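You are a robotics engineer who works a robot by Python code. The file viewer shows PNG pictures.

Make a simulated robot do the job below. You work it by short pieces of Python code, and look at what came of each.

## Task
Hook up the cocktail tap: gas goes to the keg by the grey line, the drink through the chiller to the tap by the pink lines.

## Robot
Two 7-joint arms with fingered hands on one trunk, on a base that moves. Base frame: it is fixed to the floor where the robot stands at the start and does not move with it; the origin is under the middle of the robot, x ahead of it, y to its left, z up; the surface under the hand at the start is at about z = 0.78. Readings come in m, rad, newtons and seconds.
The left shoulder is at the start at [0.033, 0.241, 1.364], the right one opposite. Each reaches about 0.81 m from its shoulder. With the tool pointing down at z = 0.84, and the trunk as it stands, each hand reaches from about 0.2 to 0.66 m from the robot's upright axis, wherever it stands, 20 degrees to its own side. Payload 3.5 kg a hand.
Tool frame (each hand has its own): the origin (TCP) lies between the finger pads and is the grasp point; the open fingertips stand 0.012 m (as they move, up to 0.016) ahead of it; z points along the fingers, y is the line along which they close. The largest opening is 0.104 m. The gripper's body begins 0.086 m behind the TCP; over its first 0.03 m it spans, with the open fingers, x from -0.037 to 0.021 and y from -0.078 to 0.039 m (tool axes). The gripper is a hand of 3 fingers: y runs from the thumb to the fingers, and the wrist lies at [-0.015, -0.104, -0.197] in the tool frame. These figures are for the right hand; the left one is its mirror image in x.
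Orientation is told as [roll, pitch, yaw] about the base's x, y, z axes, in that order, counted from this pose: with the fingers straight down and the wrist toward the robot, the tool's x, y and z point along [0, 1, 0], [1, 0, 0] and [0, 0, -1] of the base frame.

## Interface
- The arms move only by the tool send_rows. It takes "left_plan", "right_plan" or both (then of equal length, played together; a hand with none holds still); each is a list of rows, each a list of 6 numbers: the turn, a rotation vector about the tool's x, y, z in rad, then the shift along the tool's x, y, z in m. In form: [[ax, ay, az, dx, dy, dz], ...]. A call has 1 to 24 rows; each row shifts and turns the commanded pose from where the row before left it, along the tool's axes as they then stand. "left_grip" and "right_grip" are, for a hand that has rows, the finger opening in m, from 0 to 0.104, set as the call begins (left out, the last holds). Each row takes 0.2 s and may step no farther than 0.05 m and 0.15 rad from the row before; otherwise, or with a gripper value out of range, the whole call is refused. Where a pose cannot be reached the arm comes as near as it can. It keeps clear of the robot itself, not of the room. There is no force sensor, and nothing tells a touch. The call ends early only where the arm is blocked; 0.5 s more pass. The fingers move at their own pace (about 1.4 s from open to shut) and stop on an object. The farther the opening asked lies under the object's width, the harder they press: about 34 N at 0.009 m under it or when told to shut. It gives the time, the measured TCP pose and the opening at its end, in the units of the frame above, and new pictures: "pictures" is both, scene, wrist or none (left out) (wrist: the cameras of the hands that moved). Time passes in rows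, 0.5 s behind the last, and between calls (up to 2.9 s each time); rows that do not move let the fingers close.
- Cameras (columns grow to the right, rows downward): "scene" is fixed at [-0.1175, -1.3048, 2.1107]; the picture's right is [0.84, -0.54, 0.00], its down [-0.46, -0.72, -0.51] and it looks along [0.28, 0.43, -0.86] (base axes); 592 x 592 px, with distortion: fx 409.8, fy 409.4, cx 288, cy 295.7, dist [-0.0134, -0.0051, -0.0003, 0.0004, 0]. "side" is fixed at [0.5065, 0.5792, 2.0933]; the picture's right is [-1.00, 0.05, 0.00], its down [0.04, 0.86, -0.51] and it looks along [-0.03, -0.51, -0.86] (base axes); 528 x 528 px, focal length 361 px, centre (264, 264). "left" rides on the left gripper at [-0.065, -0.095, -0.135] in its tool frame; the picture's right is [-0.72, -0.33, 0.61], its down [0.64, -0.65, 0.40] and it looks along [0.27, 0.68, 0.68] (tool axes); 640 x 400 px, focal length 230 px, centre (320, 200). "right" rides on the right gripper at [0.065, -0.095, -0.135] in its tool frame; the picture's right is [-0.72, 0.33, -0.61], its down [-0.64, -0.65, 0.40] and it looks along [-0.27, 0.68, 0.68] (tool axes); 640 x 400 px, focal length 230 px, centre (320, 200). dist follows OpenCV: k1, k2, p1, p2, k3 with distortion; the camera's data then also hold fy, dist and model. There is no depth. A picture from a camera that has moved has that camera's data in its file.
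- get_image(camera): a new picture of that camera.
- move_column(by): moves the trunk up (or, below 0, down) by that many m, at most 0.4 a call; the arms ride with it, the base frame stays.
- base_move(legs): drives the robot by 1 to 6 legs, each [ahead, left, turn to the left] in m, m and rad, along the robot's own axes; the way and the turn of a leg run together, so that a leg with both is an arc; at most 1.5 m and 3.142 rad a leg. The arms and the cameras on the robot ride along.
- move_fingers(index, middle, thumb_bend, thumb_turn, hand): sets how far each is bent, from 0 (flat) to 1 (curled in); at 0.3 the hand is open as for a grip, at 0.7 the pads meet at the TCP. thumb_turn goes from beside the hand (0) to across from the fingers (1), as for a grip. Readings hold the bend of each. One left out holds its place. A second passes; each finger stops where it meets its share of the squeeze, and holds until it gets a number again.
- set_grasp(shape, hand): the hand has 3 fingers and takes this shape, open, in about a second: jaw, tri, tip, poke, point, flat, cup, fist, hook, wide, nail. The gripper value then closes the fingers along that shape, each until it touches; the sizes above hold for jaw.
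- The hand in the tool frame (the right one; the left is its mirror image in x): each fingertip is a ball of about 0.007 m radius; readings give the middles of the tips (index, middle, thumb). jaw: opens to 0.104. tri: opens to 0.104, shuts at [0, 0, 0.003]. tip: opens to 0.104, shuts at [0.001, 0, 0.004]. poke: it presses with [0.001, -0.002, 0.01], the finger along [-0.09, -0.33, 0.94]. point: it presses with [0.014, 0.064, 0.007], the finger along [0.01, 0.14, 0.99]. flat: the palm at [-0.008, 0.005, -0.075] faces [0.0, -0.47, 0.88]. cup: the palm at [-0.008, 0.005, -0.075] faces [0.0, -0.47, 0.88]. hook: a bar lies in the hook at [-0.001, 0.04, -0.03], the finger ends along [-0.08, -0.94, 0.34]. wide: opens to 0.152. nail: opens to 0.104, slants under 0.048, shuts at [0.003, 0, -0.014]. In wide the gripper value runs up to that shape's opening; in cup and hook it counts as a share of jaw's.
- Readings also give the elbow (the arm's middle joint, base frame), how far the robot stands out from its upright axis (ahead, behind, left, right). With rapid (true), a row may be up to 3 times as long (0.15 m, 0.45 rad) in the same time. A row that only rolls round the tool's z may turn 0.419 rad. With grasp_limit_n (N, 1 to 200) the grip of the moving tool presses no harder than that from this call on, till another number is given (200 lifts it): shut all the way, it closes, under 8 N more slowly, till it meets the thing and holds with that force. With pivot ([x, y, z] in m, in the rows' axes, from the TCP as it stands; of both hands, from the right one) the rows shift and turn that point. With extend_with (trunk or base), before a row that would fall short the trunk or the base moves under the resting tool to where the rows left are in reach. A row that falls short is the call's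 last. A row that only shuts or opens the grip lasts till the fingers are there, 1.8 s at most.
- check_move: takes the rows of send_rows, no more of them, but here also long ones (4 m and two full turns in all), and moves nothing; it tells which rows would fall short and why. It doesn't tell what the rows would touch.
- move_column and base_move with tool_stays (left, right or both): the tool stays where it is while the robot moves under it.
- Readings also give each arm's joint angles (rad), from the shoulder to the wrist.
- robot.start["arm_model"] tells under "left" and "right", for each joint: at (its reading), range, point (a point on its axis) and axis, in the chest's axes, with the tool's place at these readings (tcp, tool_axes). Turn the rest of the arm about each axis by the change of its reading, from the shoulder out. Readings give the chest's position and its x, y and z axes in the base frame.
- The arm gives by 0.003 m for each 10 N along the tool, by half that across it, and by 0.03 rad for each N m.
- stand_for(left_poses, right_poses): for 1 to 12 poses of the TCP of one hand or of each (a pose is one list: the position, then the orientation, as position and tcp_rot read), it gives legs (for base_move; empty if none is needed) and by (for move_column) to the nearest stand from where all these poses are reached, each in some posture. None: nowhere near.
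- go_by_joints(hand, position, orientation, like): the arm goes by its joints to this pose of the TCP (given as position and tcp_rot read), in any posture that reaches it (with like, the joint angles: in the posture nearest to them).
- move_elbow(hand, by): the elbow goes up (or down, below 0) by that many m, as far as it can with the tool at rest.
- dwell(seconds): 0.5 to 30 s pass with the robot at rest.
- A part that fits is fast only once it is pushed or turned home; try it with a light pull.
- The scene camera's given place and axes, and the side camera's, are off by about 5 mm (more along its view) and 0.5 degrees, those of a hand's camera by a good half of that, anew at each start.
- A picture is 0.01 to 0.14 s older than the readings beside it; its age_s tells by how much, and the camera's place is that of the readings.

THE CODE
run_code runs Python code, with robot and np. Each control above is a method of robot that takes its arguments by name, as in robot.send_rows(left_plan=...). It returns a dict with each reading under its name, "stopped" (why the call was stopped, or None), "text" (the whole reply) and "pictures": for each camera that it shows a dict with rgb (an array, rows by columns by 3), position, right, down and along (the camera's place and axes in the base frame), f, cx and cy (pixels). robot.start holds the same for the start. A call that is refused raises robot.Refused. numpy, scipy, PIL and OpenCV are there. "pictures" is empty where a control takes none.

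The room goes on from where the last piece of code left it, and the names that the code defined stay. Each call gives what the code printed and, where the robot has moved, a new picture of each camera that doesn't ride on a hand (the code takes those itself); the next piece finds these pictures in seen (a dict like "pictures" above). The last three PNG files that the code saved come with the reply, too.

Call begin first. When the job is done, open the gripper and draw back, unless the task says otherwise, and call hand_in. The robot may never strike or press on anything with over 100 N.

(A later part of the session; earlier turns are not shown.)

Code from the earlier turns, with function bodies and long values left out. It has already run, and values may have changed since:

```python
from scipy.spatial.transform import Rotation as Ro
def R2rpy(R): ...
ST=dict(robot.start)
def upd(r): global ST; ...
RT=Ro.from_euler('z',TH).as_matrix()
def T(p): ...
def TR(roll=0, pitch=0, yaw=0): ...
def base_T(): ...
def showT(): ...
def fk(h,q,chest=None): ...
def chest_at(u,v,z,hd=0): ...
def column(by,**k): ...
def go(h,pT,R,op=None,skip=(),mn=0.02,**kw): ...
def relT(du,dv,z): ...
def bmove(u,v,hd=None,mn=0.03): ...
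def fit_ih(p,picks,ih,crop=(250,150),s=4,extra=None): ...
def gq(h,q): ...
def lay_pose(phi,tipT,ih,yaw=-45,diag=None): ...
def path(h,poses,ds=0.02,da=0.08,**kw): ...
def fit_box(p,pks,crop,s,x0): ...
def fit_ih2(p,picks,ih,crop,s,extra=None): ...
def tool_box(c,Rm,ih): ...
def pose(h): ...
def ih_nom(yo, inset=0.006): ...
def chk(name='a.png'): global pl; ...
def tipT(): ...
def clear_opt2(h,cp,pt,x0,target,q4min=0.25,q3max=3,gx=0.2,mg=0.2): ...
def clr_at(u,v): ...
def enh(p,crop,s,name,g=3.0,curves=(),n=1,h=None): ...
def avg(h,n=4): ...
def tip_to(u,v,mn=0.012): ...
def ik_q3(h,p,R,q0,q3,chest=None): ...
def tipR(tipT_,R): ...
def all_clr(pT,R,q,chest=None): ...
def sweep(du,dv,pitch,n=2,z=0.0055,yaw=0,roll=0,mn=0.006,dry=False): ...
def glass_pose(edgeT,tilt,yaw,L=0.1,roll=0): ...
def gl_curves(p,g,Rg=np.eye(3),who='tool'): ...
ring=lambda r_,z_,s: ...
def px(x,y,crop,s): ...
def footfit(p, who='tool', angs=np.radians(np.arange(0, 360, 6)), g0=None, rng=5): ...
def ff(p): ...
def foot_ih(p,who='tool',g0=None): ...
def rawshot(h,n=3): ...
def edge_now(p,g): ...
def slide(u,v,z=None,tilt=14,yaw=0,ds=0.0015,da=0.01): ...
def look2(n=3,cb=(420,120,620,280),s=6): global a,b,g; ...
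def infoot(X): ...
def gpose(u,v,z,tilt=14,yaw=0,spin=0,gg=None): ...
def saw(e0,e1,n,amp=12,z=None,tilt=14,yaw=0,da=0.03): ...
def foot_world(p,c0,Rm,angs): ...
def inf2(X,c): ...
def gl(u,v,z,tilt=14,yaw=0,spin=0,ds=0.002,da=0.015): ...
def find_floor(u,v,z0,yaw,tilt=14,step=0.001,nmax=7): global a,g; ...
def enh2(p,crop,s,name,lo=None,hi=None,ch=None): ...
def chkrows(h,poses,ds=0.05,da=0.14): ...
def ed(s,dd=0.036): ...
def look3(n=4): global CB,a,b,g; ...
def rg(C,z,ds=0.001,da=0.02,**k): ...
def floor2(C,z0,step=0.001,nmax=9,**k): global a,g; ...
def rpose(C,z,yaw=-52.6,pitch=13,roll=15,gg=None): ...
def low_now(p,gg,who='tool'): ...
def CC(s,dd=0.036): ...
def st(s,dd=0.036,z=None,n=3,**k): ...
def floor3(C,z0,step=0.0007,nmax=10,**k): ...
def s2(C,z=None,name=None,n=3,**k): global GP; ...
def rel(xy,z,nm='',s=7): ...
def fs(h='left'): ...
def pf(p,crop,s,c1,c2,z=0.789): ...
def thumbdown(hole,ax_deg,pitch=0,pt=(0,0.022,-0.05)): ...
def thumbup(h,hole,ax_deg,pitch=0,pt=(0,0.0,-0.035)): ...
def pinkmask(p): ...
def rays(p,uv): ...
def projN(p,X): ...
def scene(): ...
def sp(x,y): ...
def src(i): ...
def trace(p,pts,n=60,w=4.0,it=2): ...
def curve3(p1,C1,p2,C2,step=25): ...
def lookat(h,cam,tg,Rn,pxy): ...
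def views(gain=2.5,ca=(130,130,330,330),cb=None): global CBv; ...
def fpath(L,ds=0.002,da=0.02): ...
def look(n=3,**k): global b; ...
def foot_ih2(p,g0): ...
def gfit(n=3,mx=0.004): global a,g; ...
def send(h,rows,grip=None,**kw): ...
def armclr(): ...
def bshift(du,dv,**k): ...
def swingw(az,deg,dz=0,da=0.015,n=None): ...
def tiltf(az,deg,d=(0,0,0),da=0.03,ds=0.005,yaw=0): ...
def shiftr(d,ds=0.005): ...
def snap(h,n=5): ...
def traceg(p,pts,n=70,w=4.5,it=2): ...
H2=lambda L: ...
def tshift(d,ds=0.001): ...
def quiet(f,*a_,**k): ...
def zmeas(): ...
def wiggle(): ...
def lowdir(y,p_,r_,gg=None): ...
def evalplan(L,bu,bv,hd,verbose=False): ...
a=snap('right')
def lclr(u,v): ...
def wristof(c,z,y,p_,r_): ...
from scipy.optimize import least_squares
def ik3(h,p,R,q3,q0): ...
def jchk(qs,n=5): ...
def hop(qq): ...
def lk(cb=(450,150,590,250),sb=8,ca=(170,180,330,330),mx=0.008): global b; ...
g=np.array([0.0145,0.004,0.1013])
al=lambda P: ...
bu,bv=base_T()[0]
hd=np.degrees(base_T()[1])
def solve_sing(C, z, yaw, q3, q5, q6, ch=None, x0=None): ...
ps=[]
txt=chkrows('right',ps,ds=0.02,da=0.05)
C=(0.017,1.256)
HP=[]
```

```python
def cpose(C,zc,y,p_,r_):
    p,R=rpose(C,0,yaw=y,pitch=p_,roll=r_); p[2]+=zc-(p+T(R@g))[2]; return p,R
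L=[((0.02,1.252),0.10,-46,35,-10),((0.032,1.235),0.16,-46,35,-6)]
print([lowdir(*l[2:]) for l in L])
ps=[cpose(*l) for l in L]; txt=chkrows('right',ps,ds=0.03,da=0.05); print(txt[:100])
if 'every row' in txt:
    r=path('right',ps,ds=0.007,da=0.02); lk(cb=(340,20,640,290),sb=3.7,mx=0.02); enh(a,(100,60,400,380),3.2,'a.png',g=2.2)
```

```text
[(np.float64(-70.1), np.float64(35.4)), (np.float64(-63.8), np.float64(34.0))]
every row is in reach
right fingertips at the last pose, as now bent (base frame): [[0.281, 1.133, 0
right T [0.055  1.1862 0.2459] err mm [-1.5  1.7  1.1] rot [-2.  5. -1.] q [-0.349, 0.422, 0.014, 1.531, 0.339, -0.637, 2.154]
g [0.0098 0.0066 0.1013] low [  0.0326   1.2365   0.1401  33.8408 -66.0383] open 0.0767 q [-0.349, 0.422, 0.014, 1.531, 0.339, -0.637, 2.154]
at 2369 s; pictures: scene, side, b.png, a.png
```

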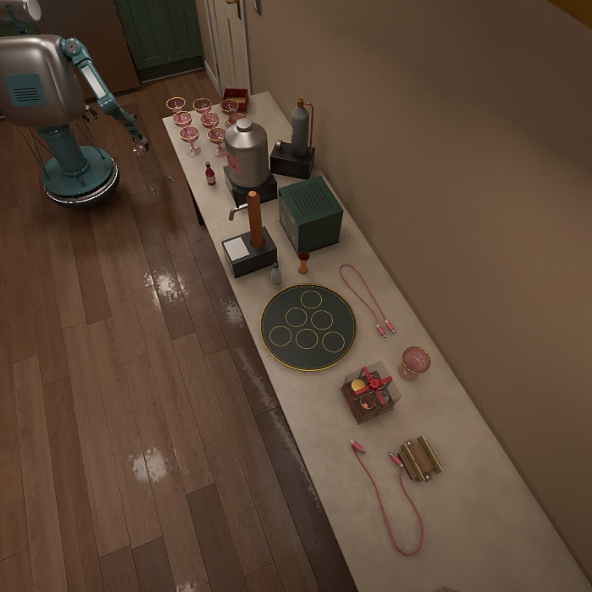

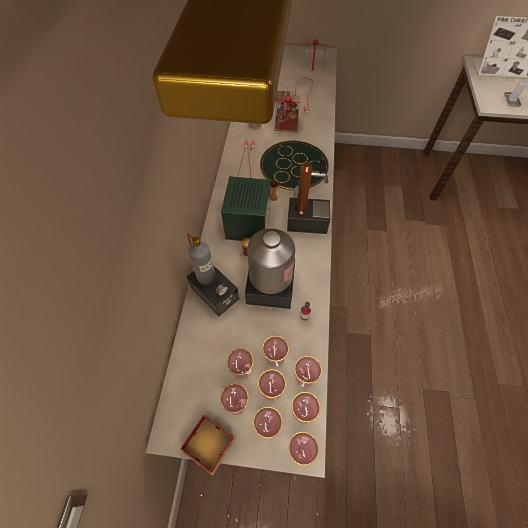

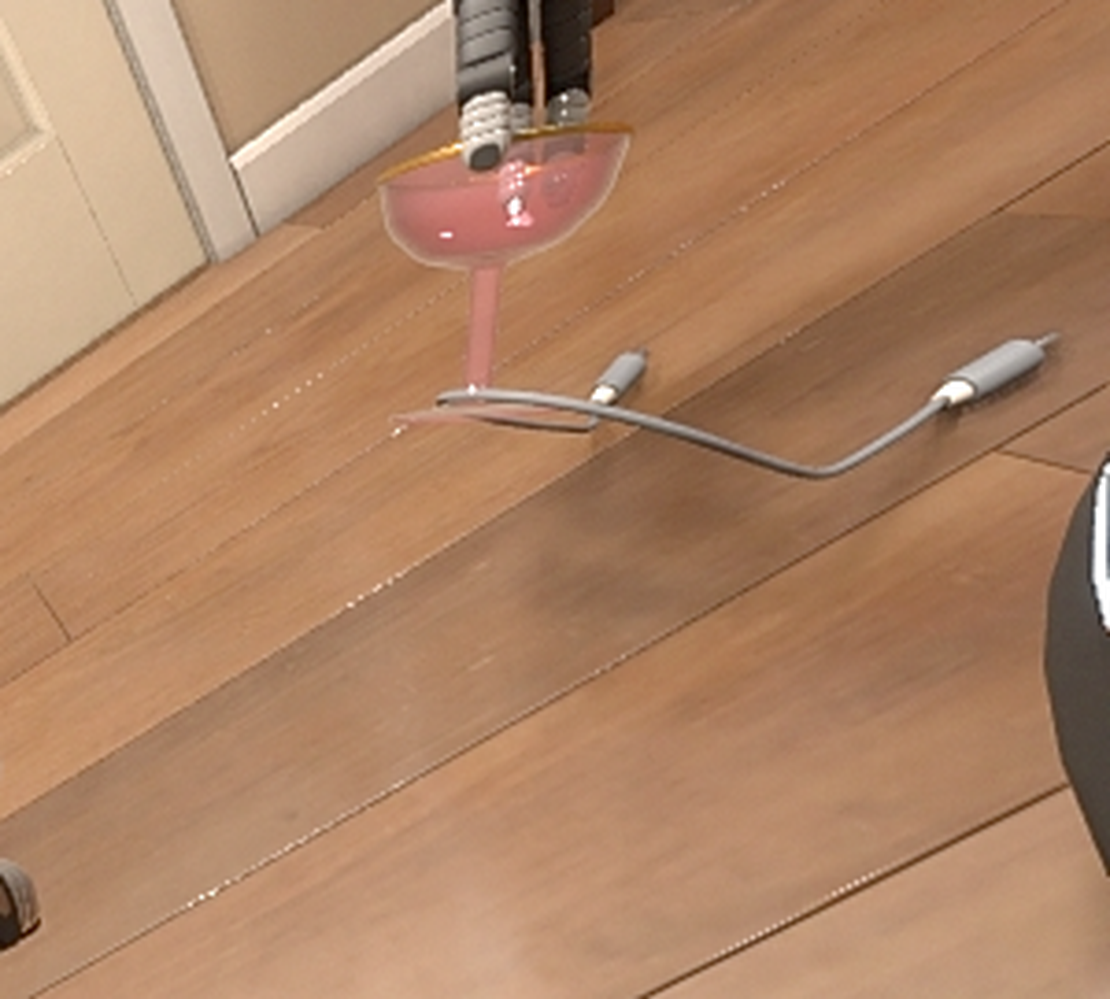

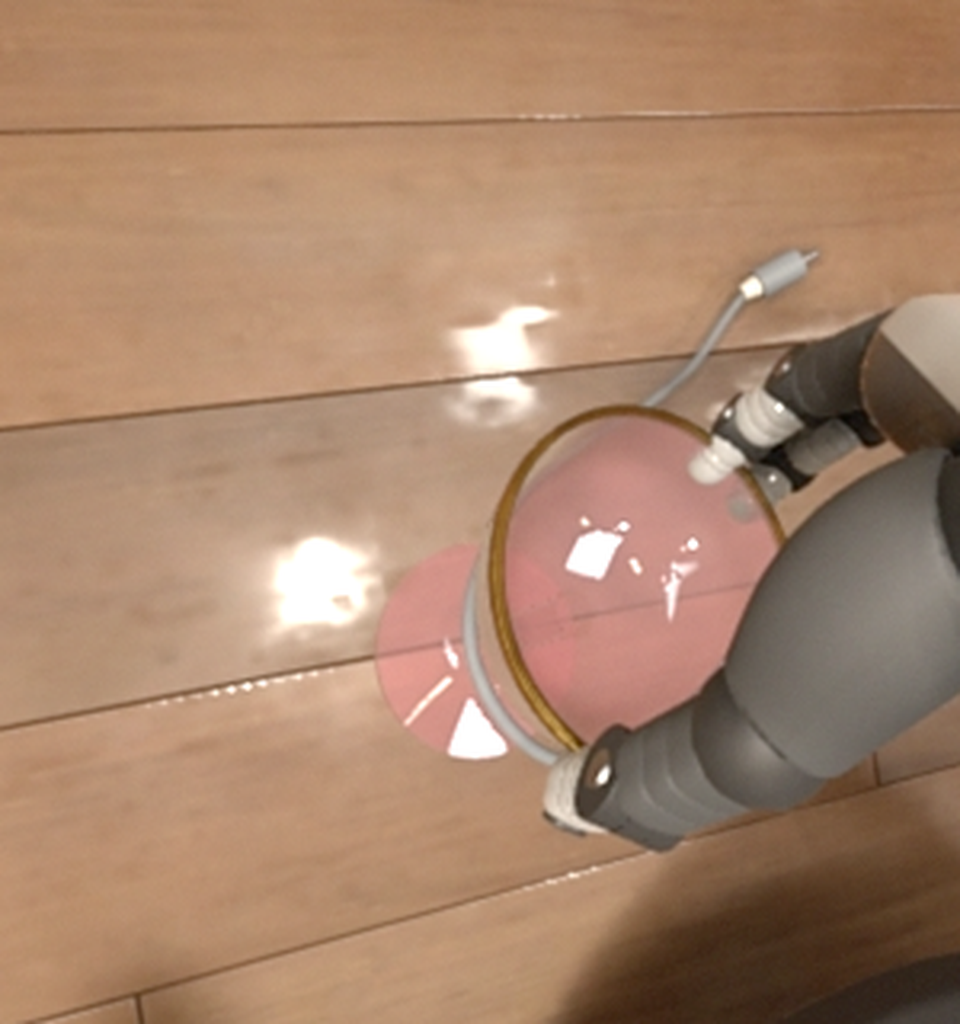

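```python
for i in range(2):
    column(0.05); quiet(shiftr,(0.015,-0.022,0),ds=0.006)
    p_,R_=pose('right'); print('foot',T(p_+R_@g),ST['right_joint angles'],ST['right_opening'])
a=rawshot('right',2); b=rawshot('left',2)
enh(b,(340,20,640,320),3.5,'b.png',g=2.2); enh(a,(100,60,400,380),3.2,'a.png',g=2.2)
```

```text
chest [-0.3232  1.2385  0.957 ] None
foot [0.0495 1.2151 0.2109] [-0.354, 0.202, 0.325, 1.492, 0.449, -0.75, 1.688] 0.0767
chest [-0.3304  1.2159  1.0076] None
foot [0.0633 1.1915 0.2598] [-0.349, 0.145, 0.464, 1.436, 0.483, -0.808, 1.501] 0.0762
at 2375 s; pictures: scene, side, b.png, a.png
```

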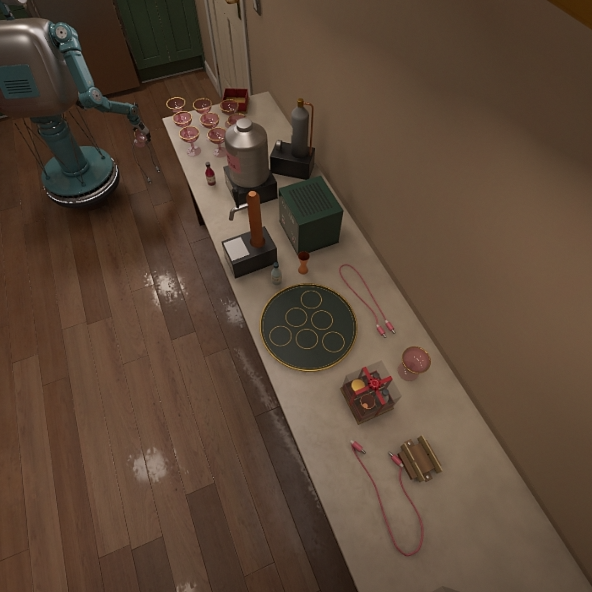

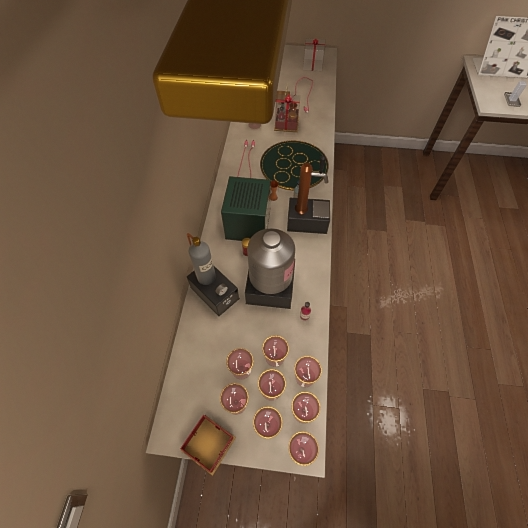

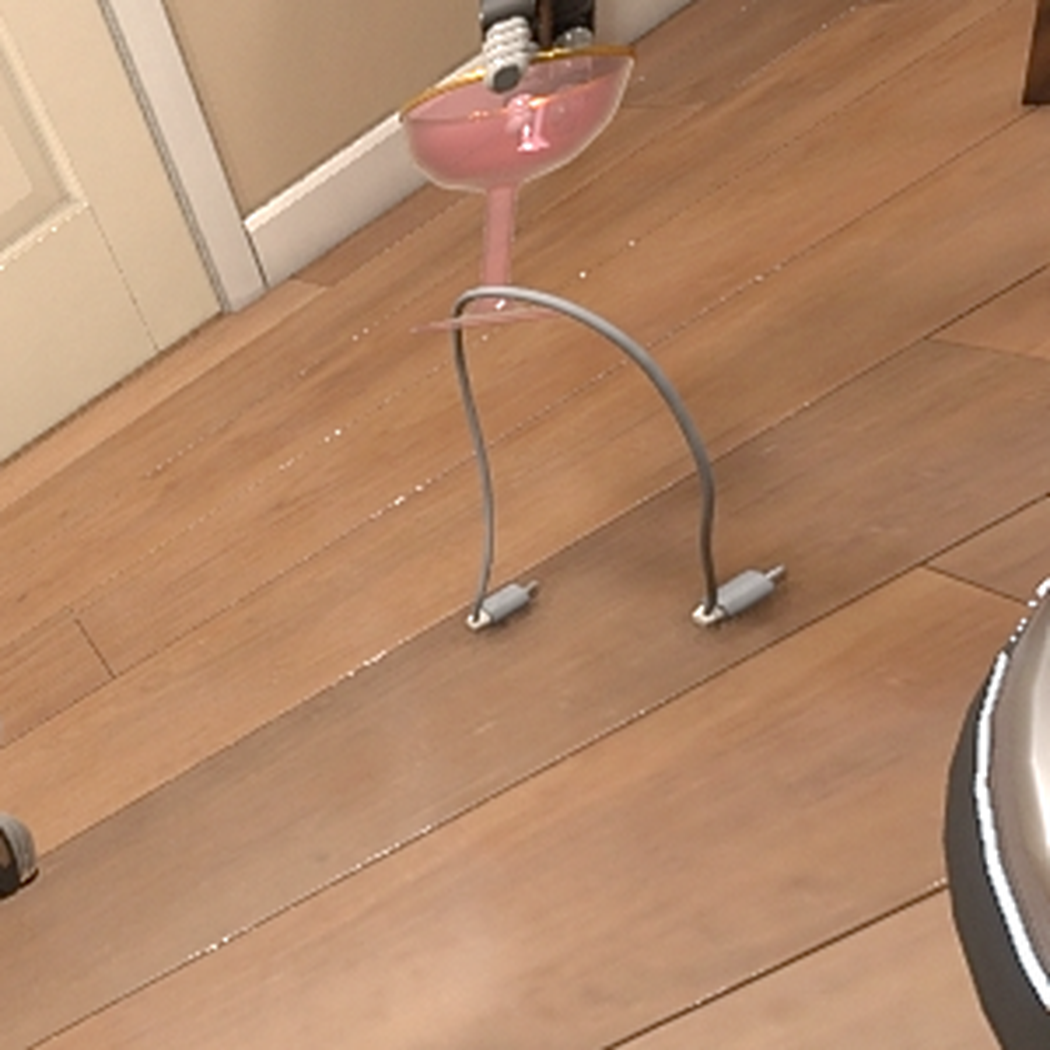

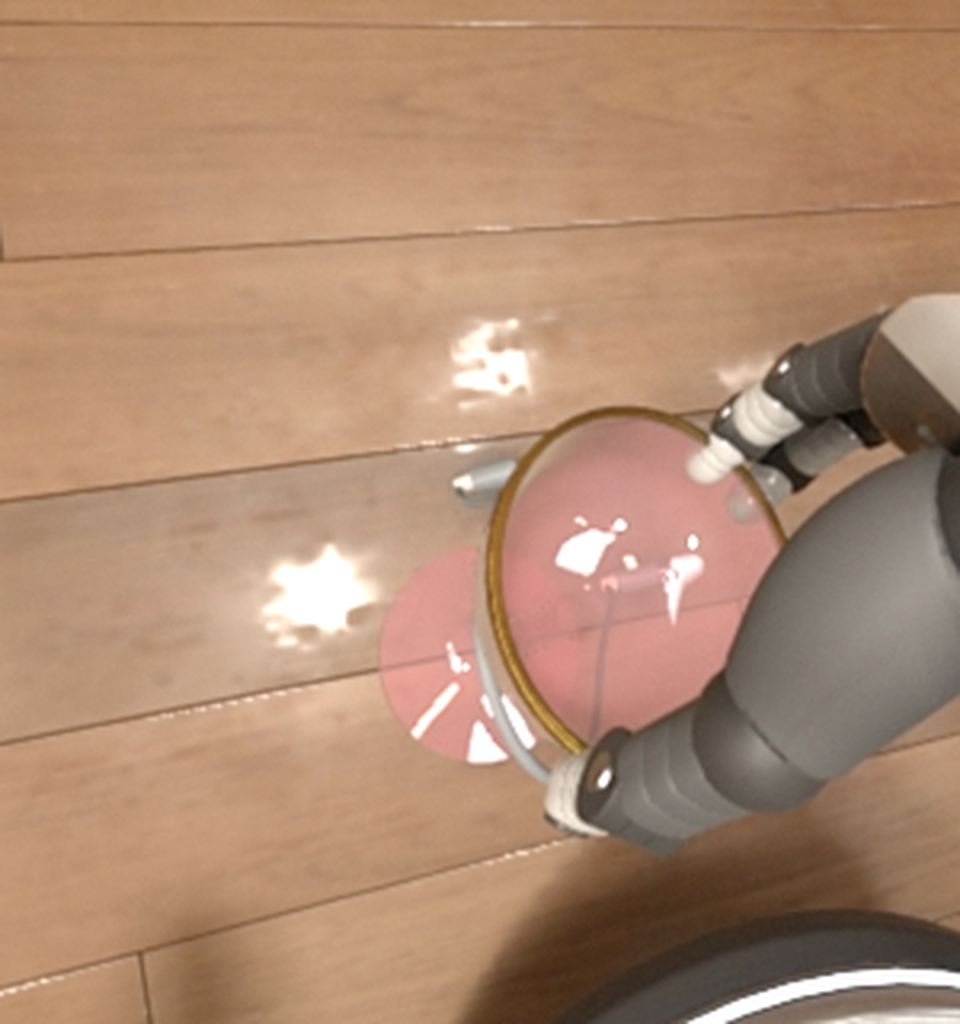

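```python
quiet(shiftr,(0.004,-0.01,0.09),ds=0.005)
upd(robot.dwell(seconds=1)); p_,R_=pose('right'); print('foot',T(p_+R_@g),ST['right_joint angles'],ST['right_opening'])
a=rawshot('right',2); b=rawshot('left',2)
enh(b,(340,0,640,300),3.5,'b.png',g=2.2); enh(a,(150,160,350,340),5,'a.png',g=2.2)
```

```text
foot [0.0671 1.1808 0.3495] [-0.621, 0.234, 0.469, 1.843, 0.552, -0.958, 1.702] 0.0751
at 2382 s; pictures: scene, side, b.png, a.png
```

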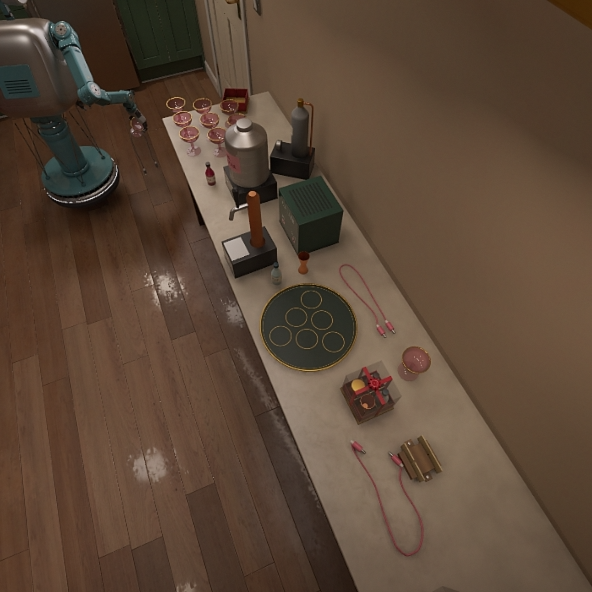

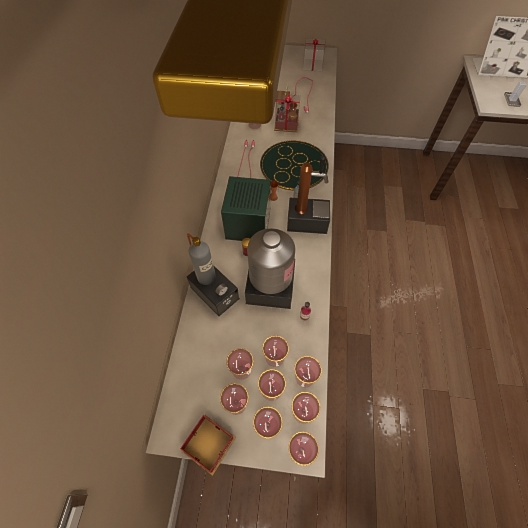

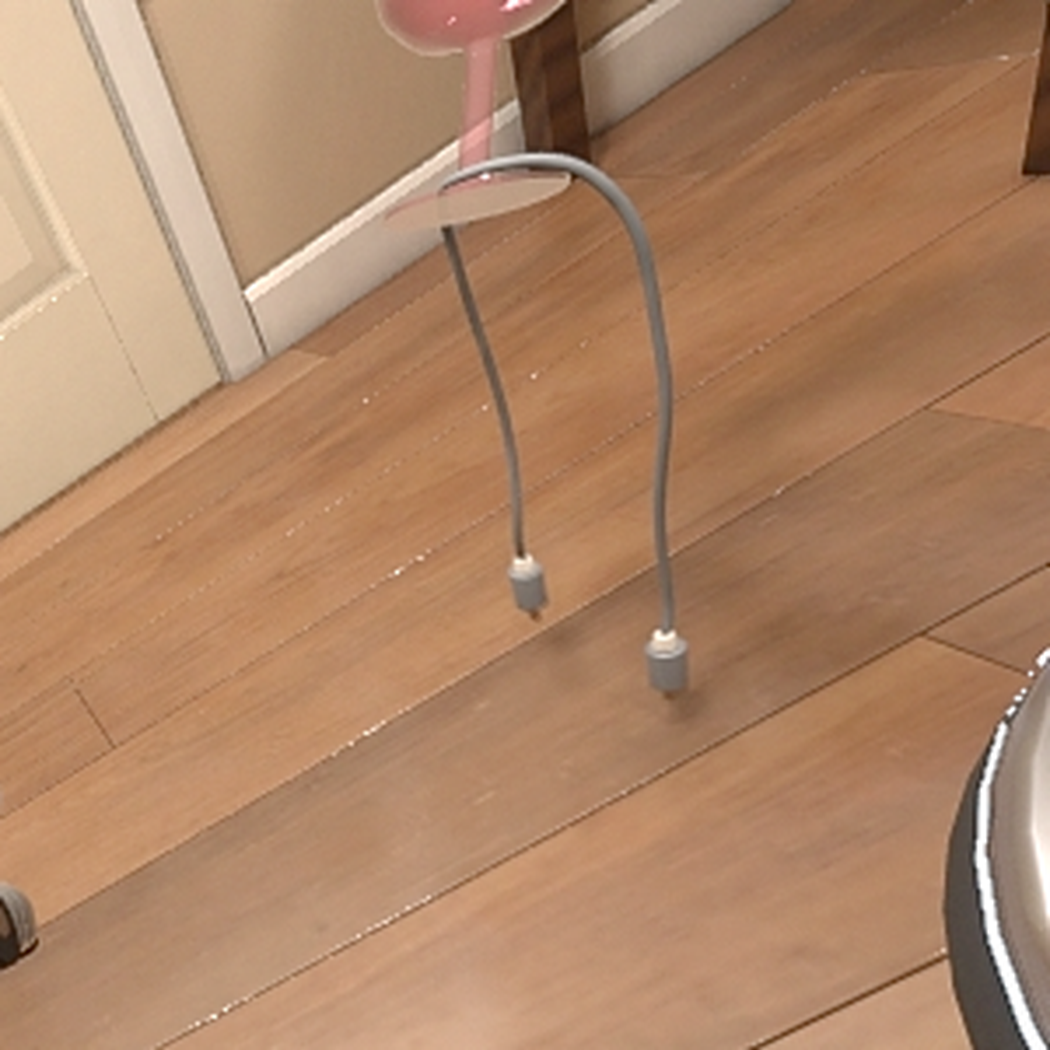

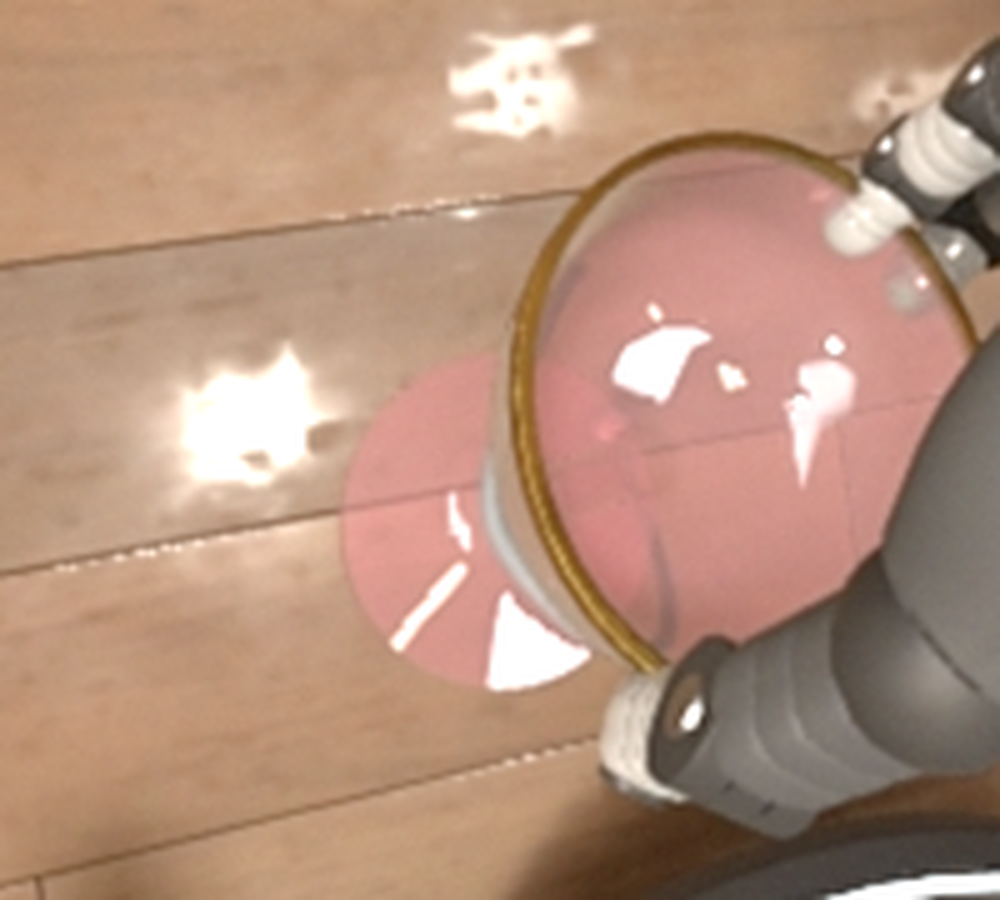

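```python
for i in range(3):
    r=column(0.1); p_,R_=pose('right'); print('foot',T(p_+R_@g),ST['right_joint angles'],ST['right_opening'],armclr())
    if r['stopped']: break
a=rawshot('right',1); b=rawshot('left',1)
enh(b,(340,0,640,300),3.5,'b.png',g=2.0); enh(a,(150,160,350,340),5,'a.png',g=2.0); showT()
```

```text
chest [-0.343   1.1754  1.1075] None
foot [0.0665 1.1801 0.4495] [-0.494, 0.038, 0.644, 1.834, 0.428, -1.178, 1.475] 0.0751 [(0.4054, 'table'), (0.4386, 'apron')]
chest [-0.3523  1.1432  1.2055] None
foot [0.0668 1.1806 0.5488] [-0.374, -0.094, 0.792, 1.813, 0.286, -1.295, 1.302] 0.0751 [(0.435, 'table'), (0.4633, 'legFL')]
chest [-0.3602  1.1207  1.3066] None
foot [0.0684 1.181  0.6492] [-0.595, 0.223, 0.459, 1.789, 0.414, -1.189, 1.721] 0.075 [(0.4213, 'table'), (0.4325, 'g7')]
left T [-0.1797  1.4998  0.7337] rpy [ -6.5 -16.6   0.6] open 0.0151 q [0.805, -0.143, -1.557, 0.222, -0.496, 0.665, 1.244] elb [-0.4557  1.3786  1.0887]
right T [0.0903 1.1299 0.7347] rpy [  6.6  34.8 -44.2] open 0.075 q [-0.595, 0.223, 0.459, 1.789, 0.414, -1.189, 1.721] elb [-0.0961  0.8957  1.0567]
base (array([-0.3657,  1.1016]), 1.273) chest [-0.3602  1.1207  1.3066] t 2387.6
at 2388 s; pictures: scene, side, b.png, a.png
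```

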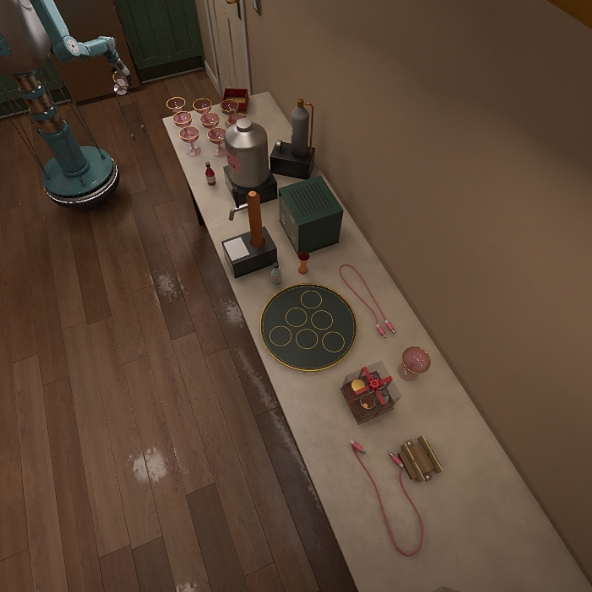

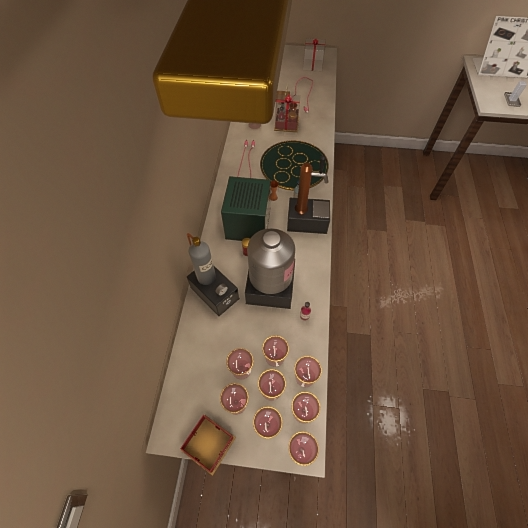

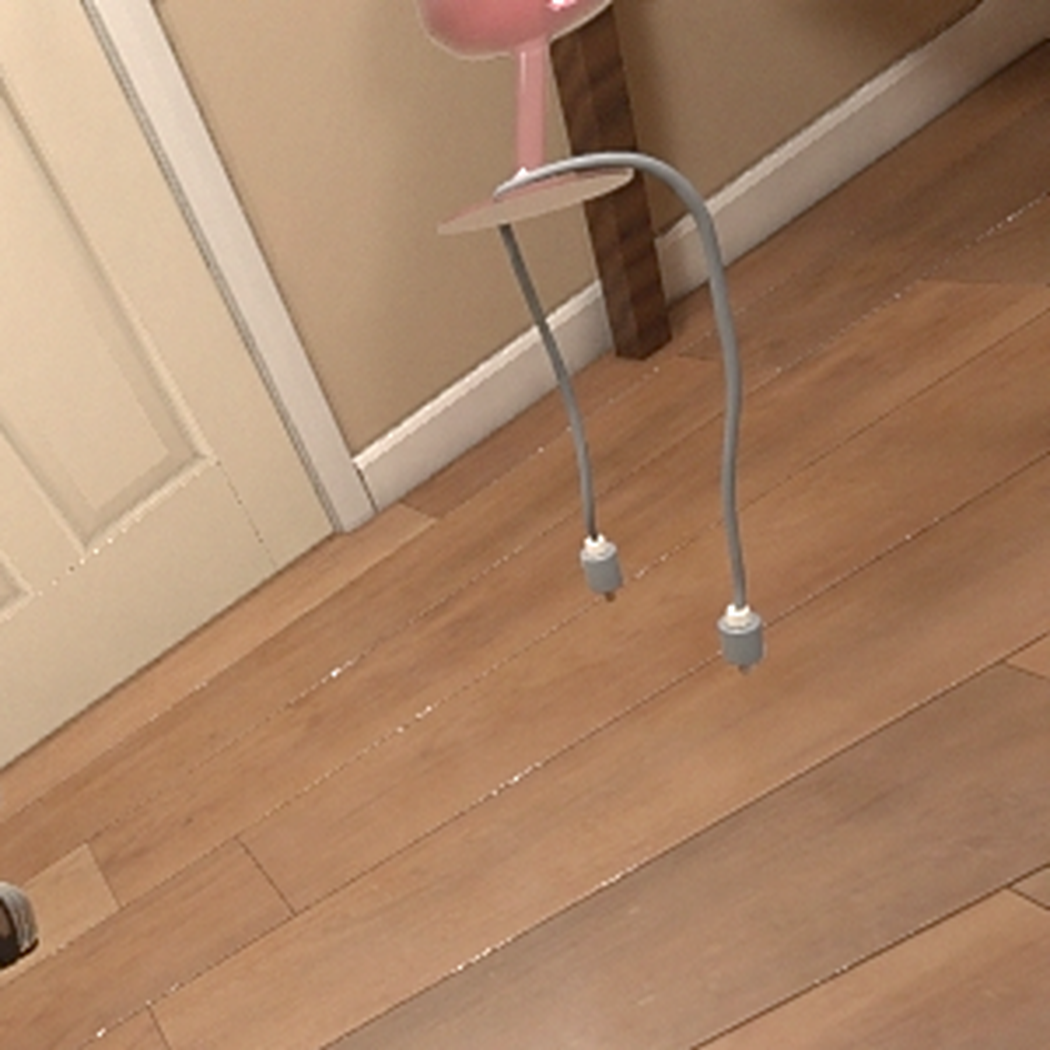

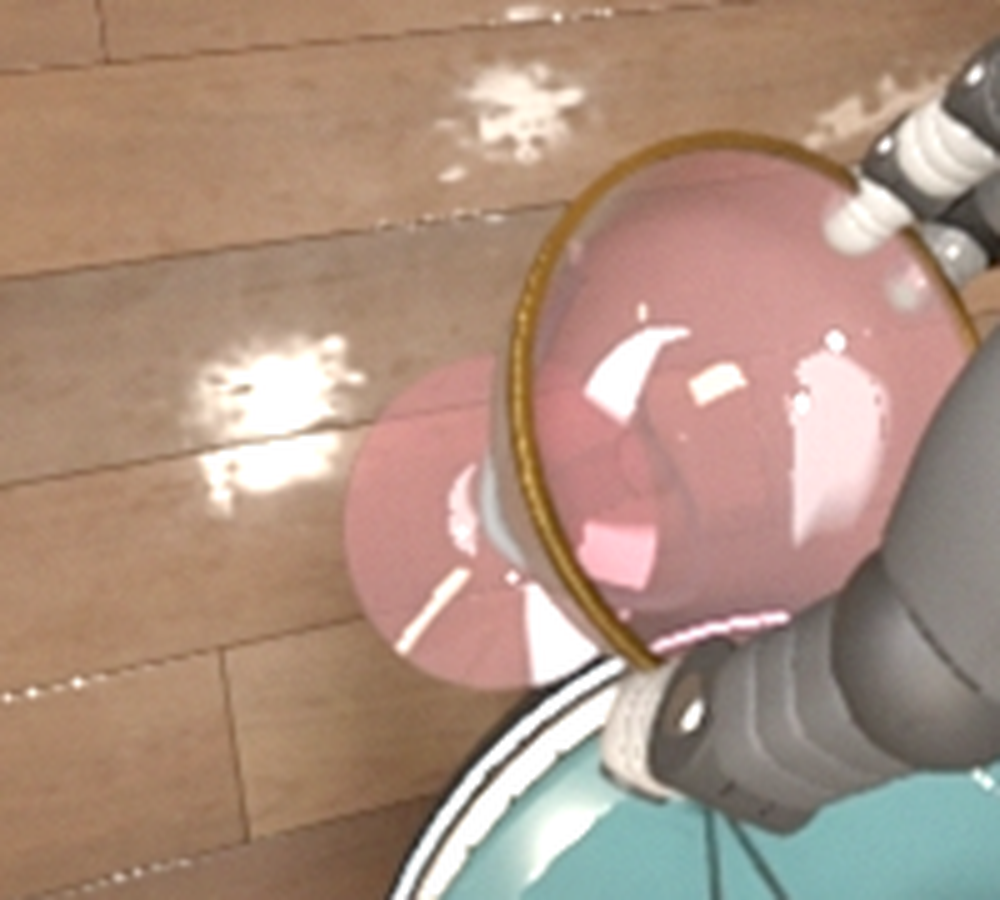

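```python
ps=[cpose((0.068-0.03*t,1.181+0.02*t),0.65+0.07*t,-44+162*t,35-2*t,-6+8*min(1,3*t)) for t in np.linspace(0,1,10)[1:]]
txt=chkrows('right',ps,ds=0.1,da=0.4); print(txt[:200])
if 'every row' in txt:
    r=path('right',ps,ds=0.01,da=0.06)
    a=rawshot('right',1); b=rawshot('left',1)
    enh(b,(340,0,640,300),3.5,'b.png',g=2.0); enh(a,(150,160,350,340),5,'a.png',g=2.0)
    go('left',relT(0.38,0.25,0.92),TR(0,-10,60))
    showT()
```

```text
every row is in reach
right fingertips at the last pose, as now bent (base frame): [[0.211, 1.261, 0.781], [0.228, 1.265, 0.781], [0.241, 1.188, 0.833]]
right T [0.0189 1.2472 0.8089] err mm [-1.4 -0.6  0.1] rot [3. 0. 7.] q [-0.028, 0.887, -0.527, 1.981, 0.66, -1.319, -0.143]
sim left ikerr 0.0001 [(0.6676, 'h:cab'), (0.6783, 'a:cab'), (0.9493, 'h:table'), (0.9726, 'h:dhandle')] other 0.235 q [ 1.21  1.22 -1.99  2.25 -0.1  -0.86  1.61]
left T [-0.4897  1.5392  0.9201] err mm [3.6 1.1 0.1] fk [4.  0.7 0.8] rot [-2. -1. -1.] open 0.0151
left T [-0.4897  1.5392  0.9201] rpy [-0.1 -9.9 60. ] open 0.0151 q [1.351, 1.176, -2.145, 2.251, -0.115, -0.869, 1.691] elb [-0.8036  1.41    1.2553]
right T [0.019  1.2473 0.8086] rpy [ -2.3  32.9 117.6] open 0.0772 q [-0.026, 0.883, -0.529, 1.974, 0.66, -1.318, -0.145] elb [0.0949 1.0101 1.1012]
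base (array([-0.3657,  1.1015]), 1.273) chest [-0.3596  1.1202  1.3078] t 2405.4
at 2406 s; pictures: scene, side, b.png, a.png
```

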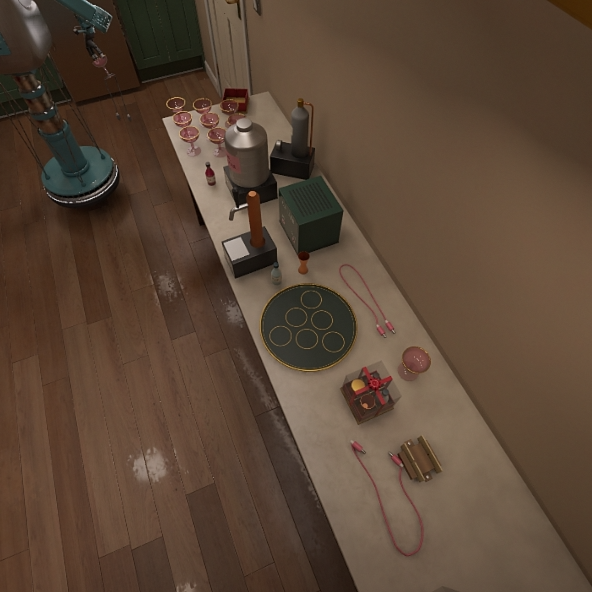

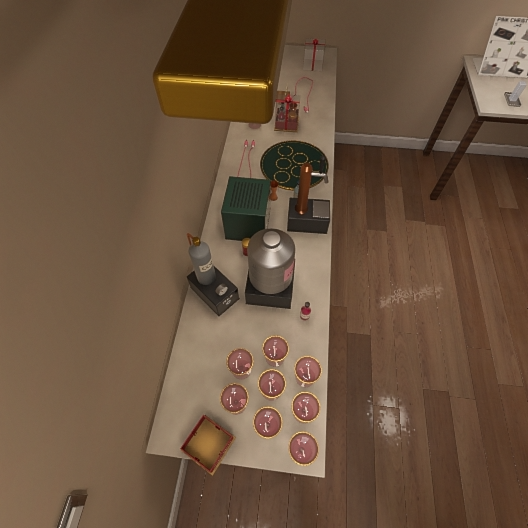

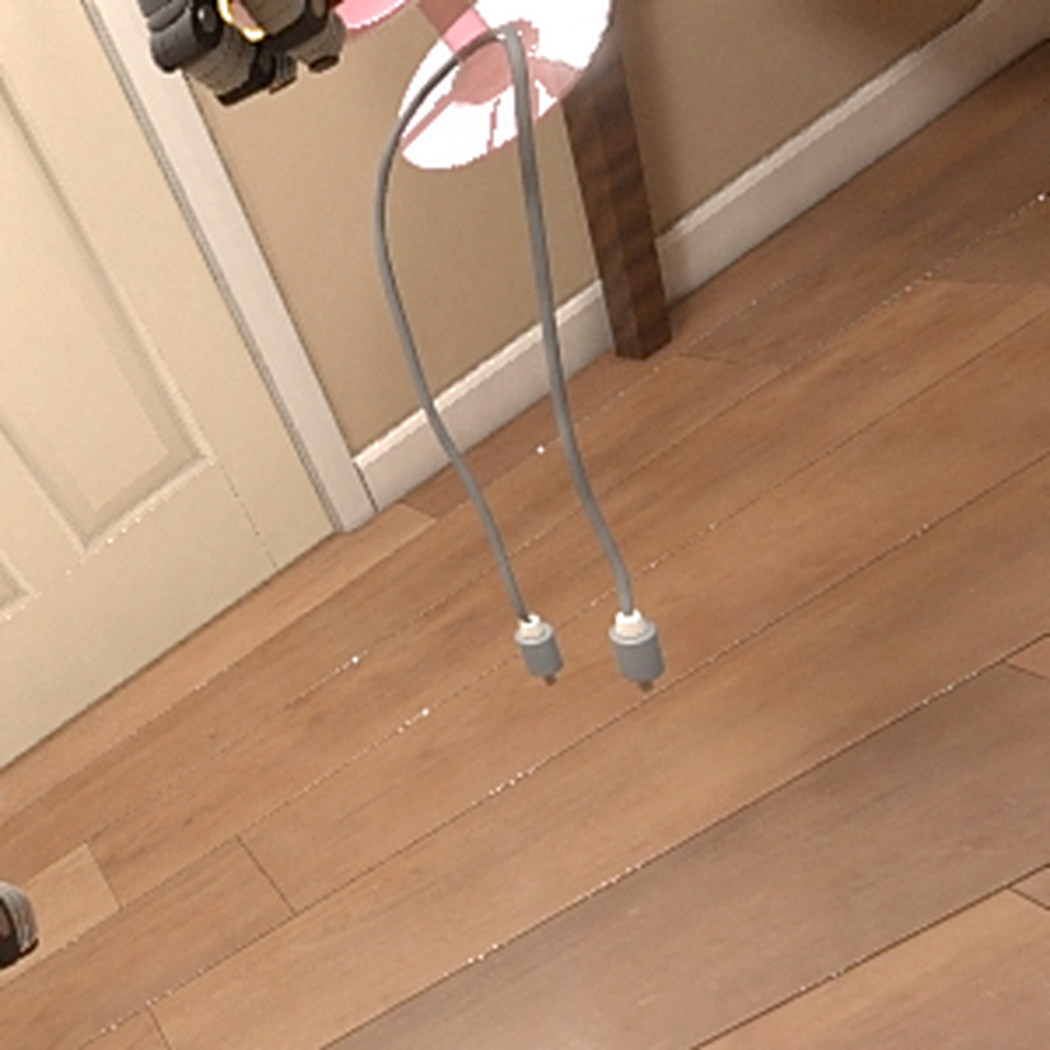

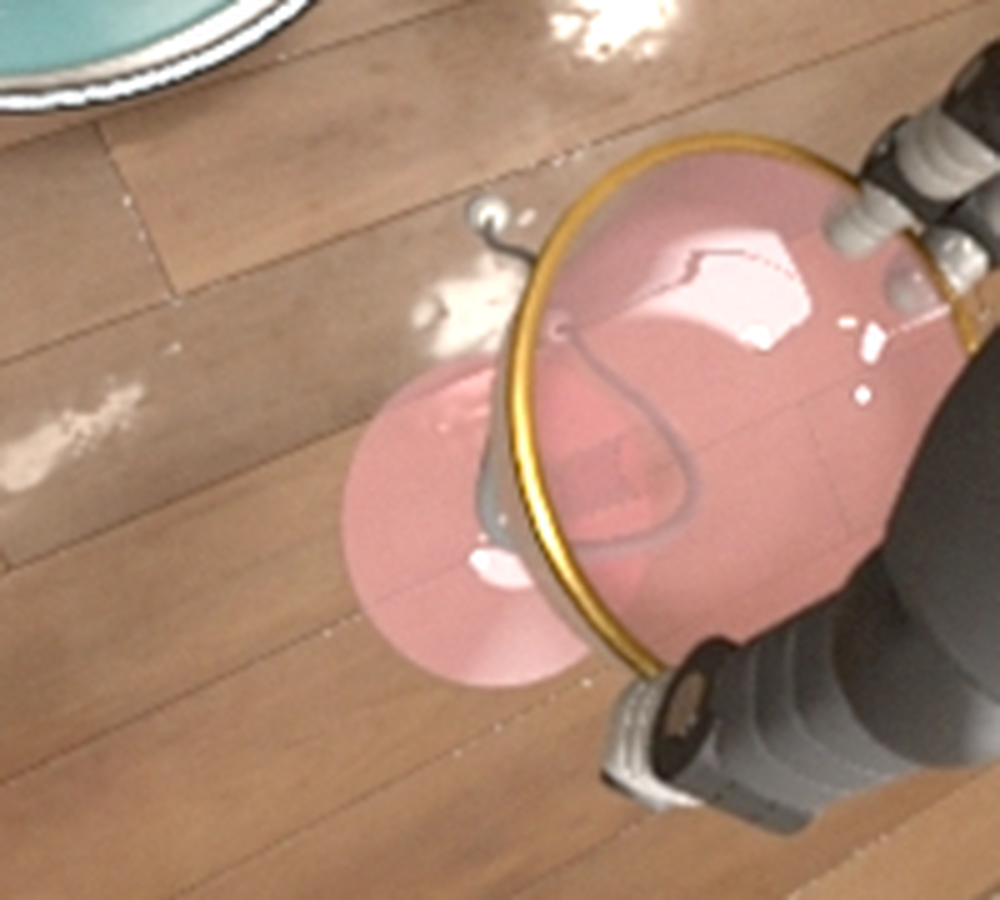

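```python
column(0.16); column(0.15); print(ST['right_joint angles'])
bmove(-0.366,0.6,None,mn=0.05)
a=rawshot('right',1); enh(a,(120,130,380,360),4,'c.png',g=2.0)
bmove(-0.366,-0.665,None,mn=0.05)
upd(robot.dwell(seconds=1))
a=rawshot('right',1); enh(a,(120,130,380,360),4,'a.png',g=1.6); showT()
```

```text
chest [-0.3644  1.1034  1.4673] None
chest [-0.3662  1.1     1.615 ] None
[0.08, 0.937, -0.696, 1.915, 0.726, -1.265, -0.091]
bchk [(0.2669, 'g7'), (0.3058, 'table'), (0.3278, 'g5')]
base [-0.3693  0.6016] 73.1
bchk [(0.1896, 'spout'), (0.2287, 'g2'), (0.229, 'g5')]
base [-0.3498 -0.6513] 73.5
left T [-0.4798 -0.2189  1.2309] rpy [-0.1 -9.9 60.8] open 0.0151 q [0.127, 1.058, -0.728, 2.196, 0.194, -0.873, 0.934] elb [-0.8064 -0.4577  1.4556]
right T [ 0.0339 -0.5003  1.1199] rpy [ -2.5  32.8 118.3] open 0.0756 q [0.08, 0.937, -0.696, 1.916, 0.726, -1.265, -0.091] elb [ 0.1194 -0.732   1.427 ]
base (array([-0.3498, -0.651 ]), 1.283) chest [-0.3493 -0.6539  1.6173] t 2423.4
at 2424 s; pictures: scene, side, c.png, a.png
```

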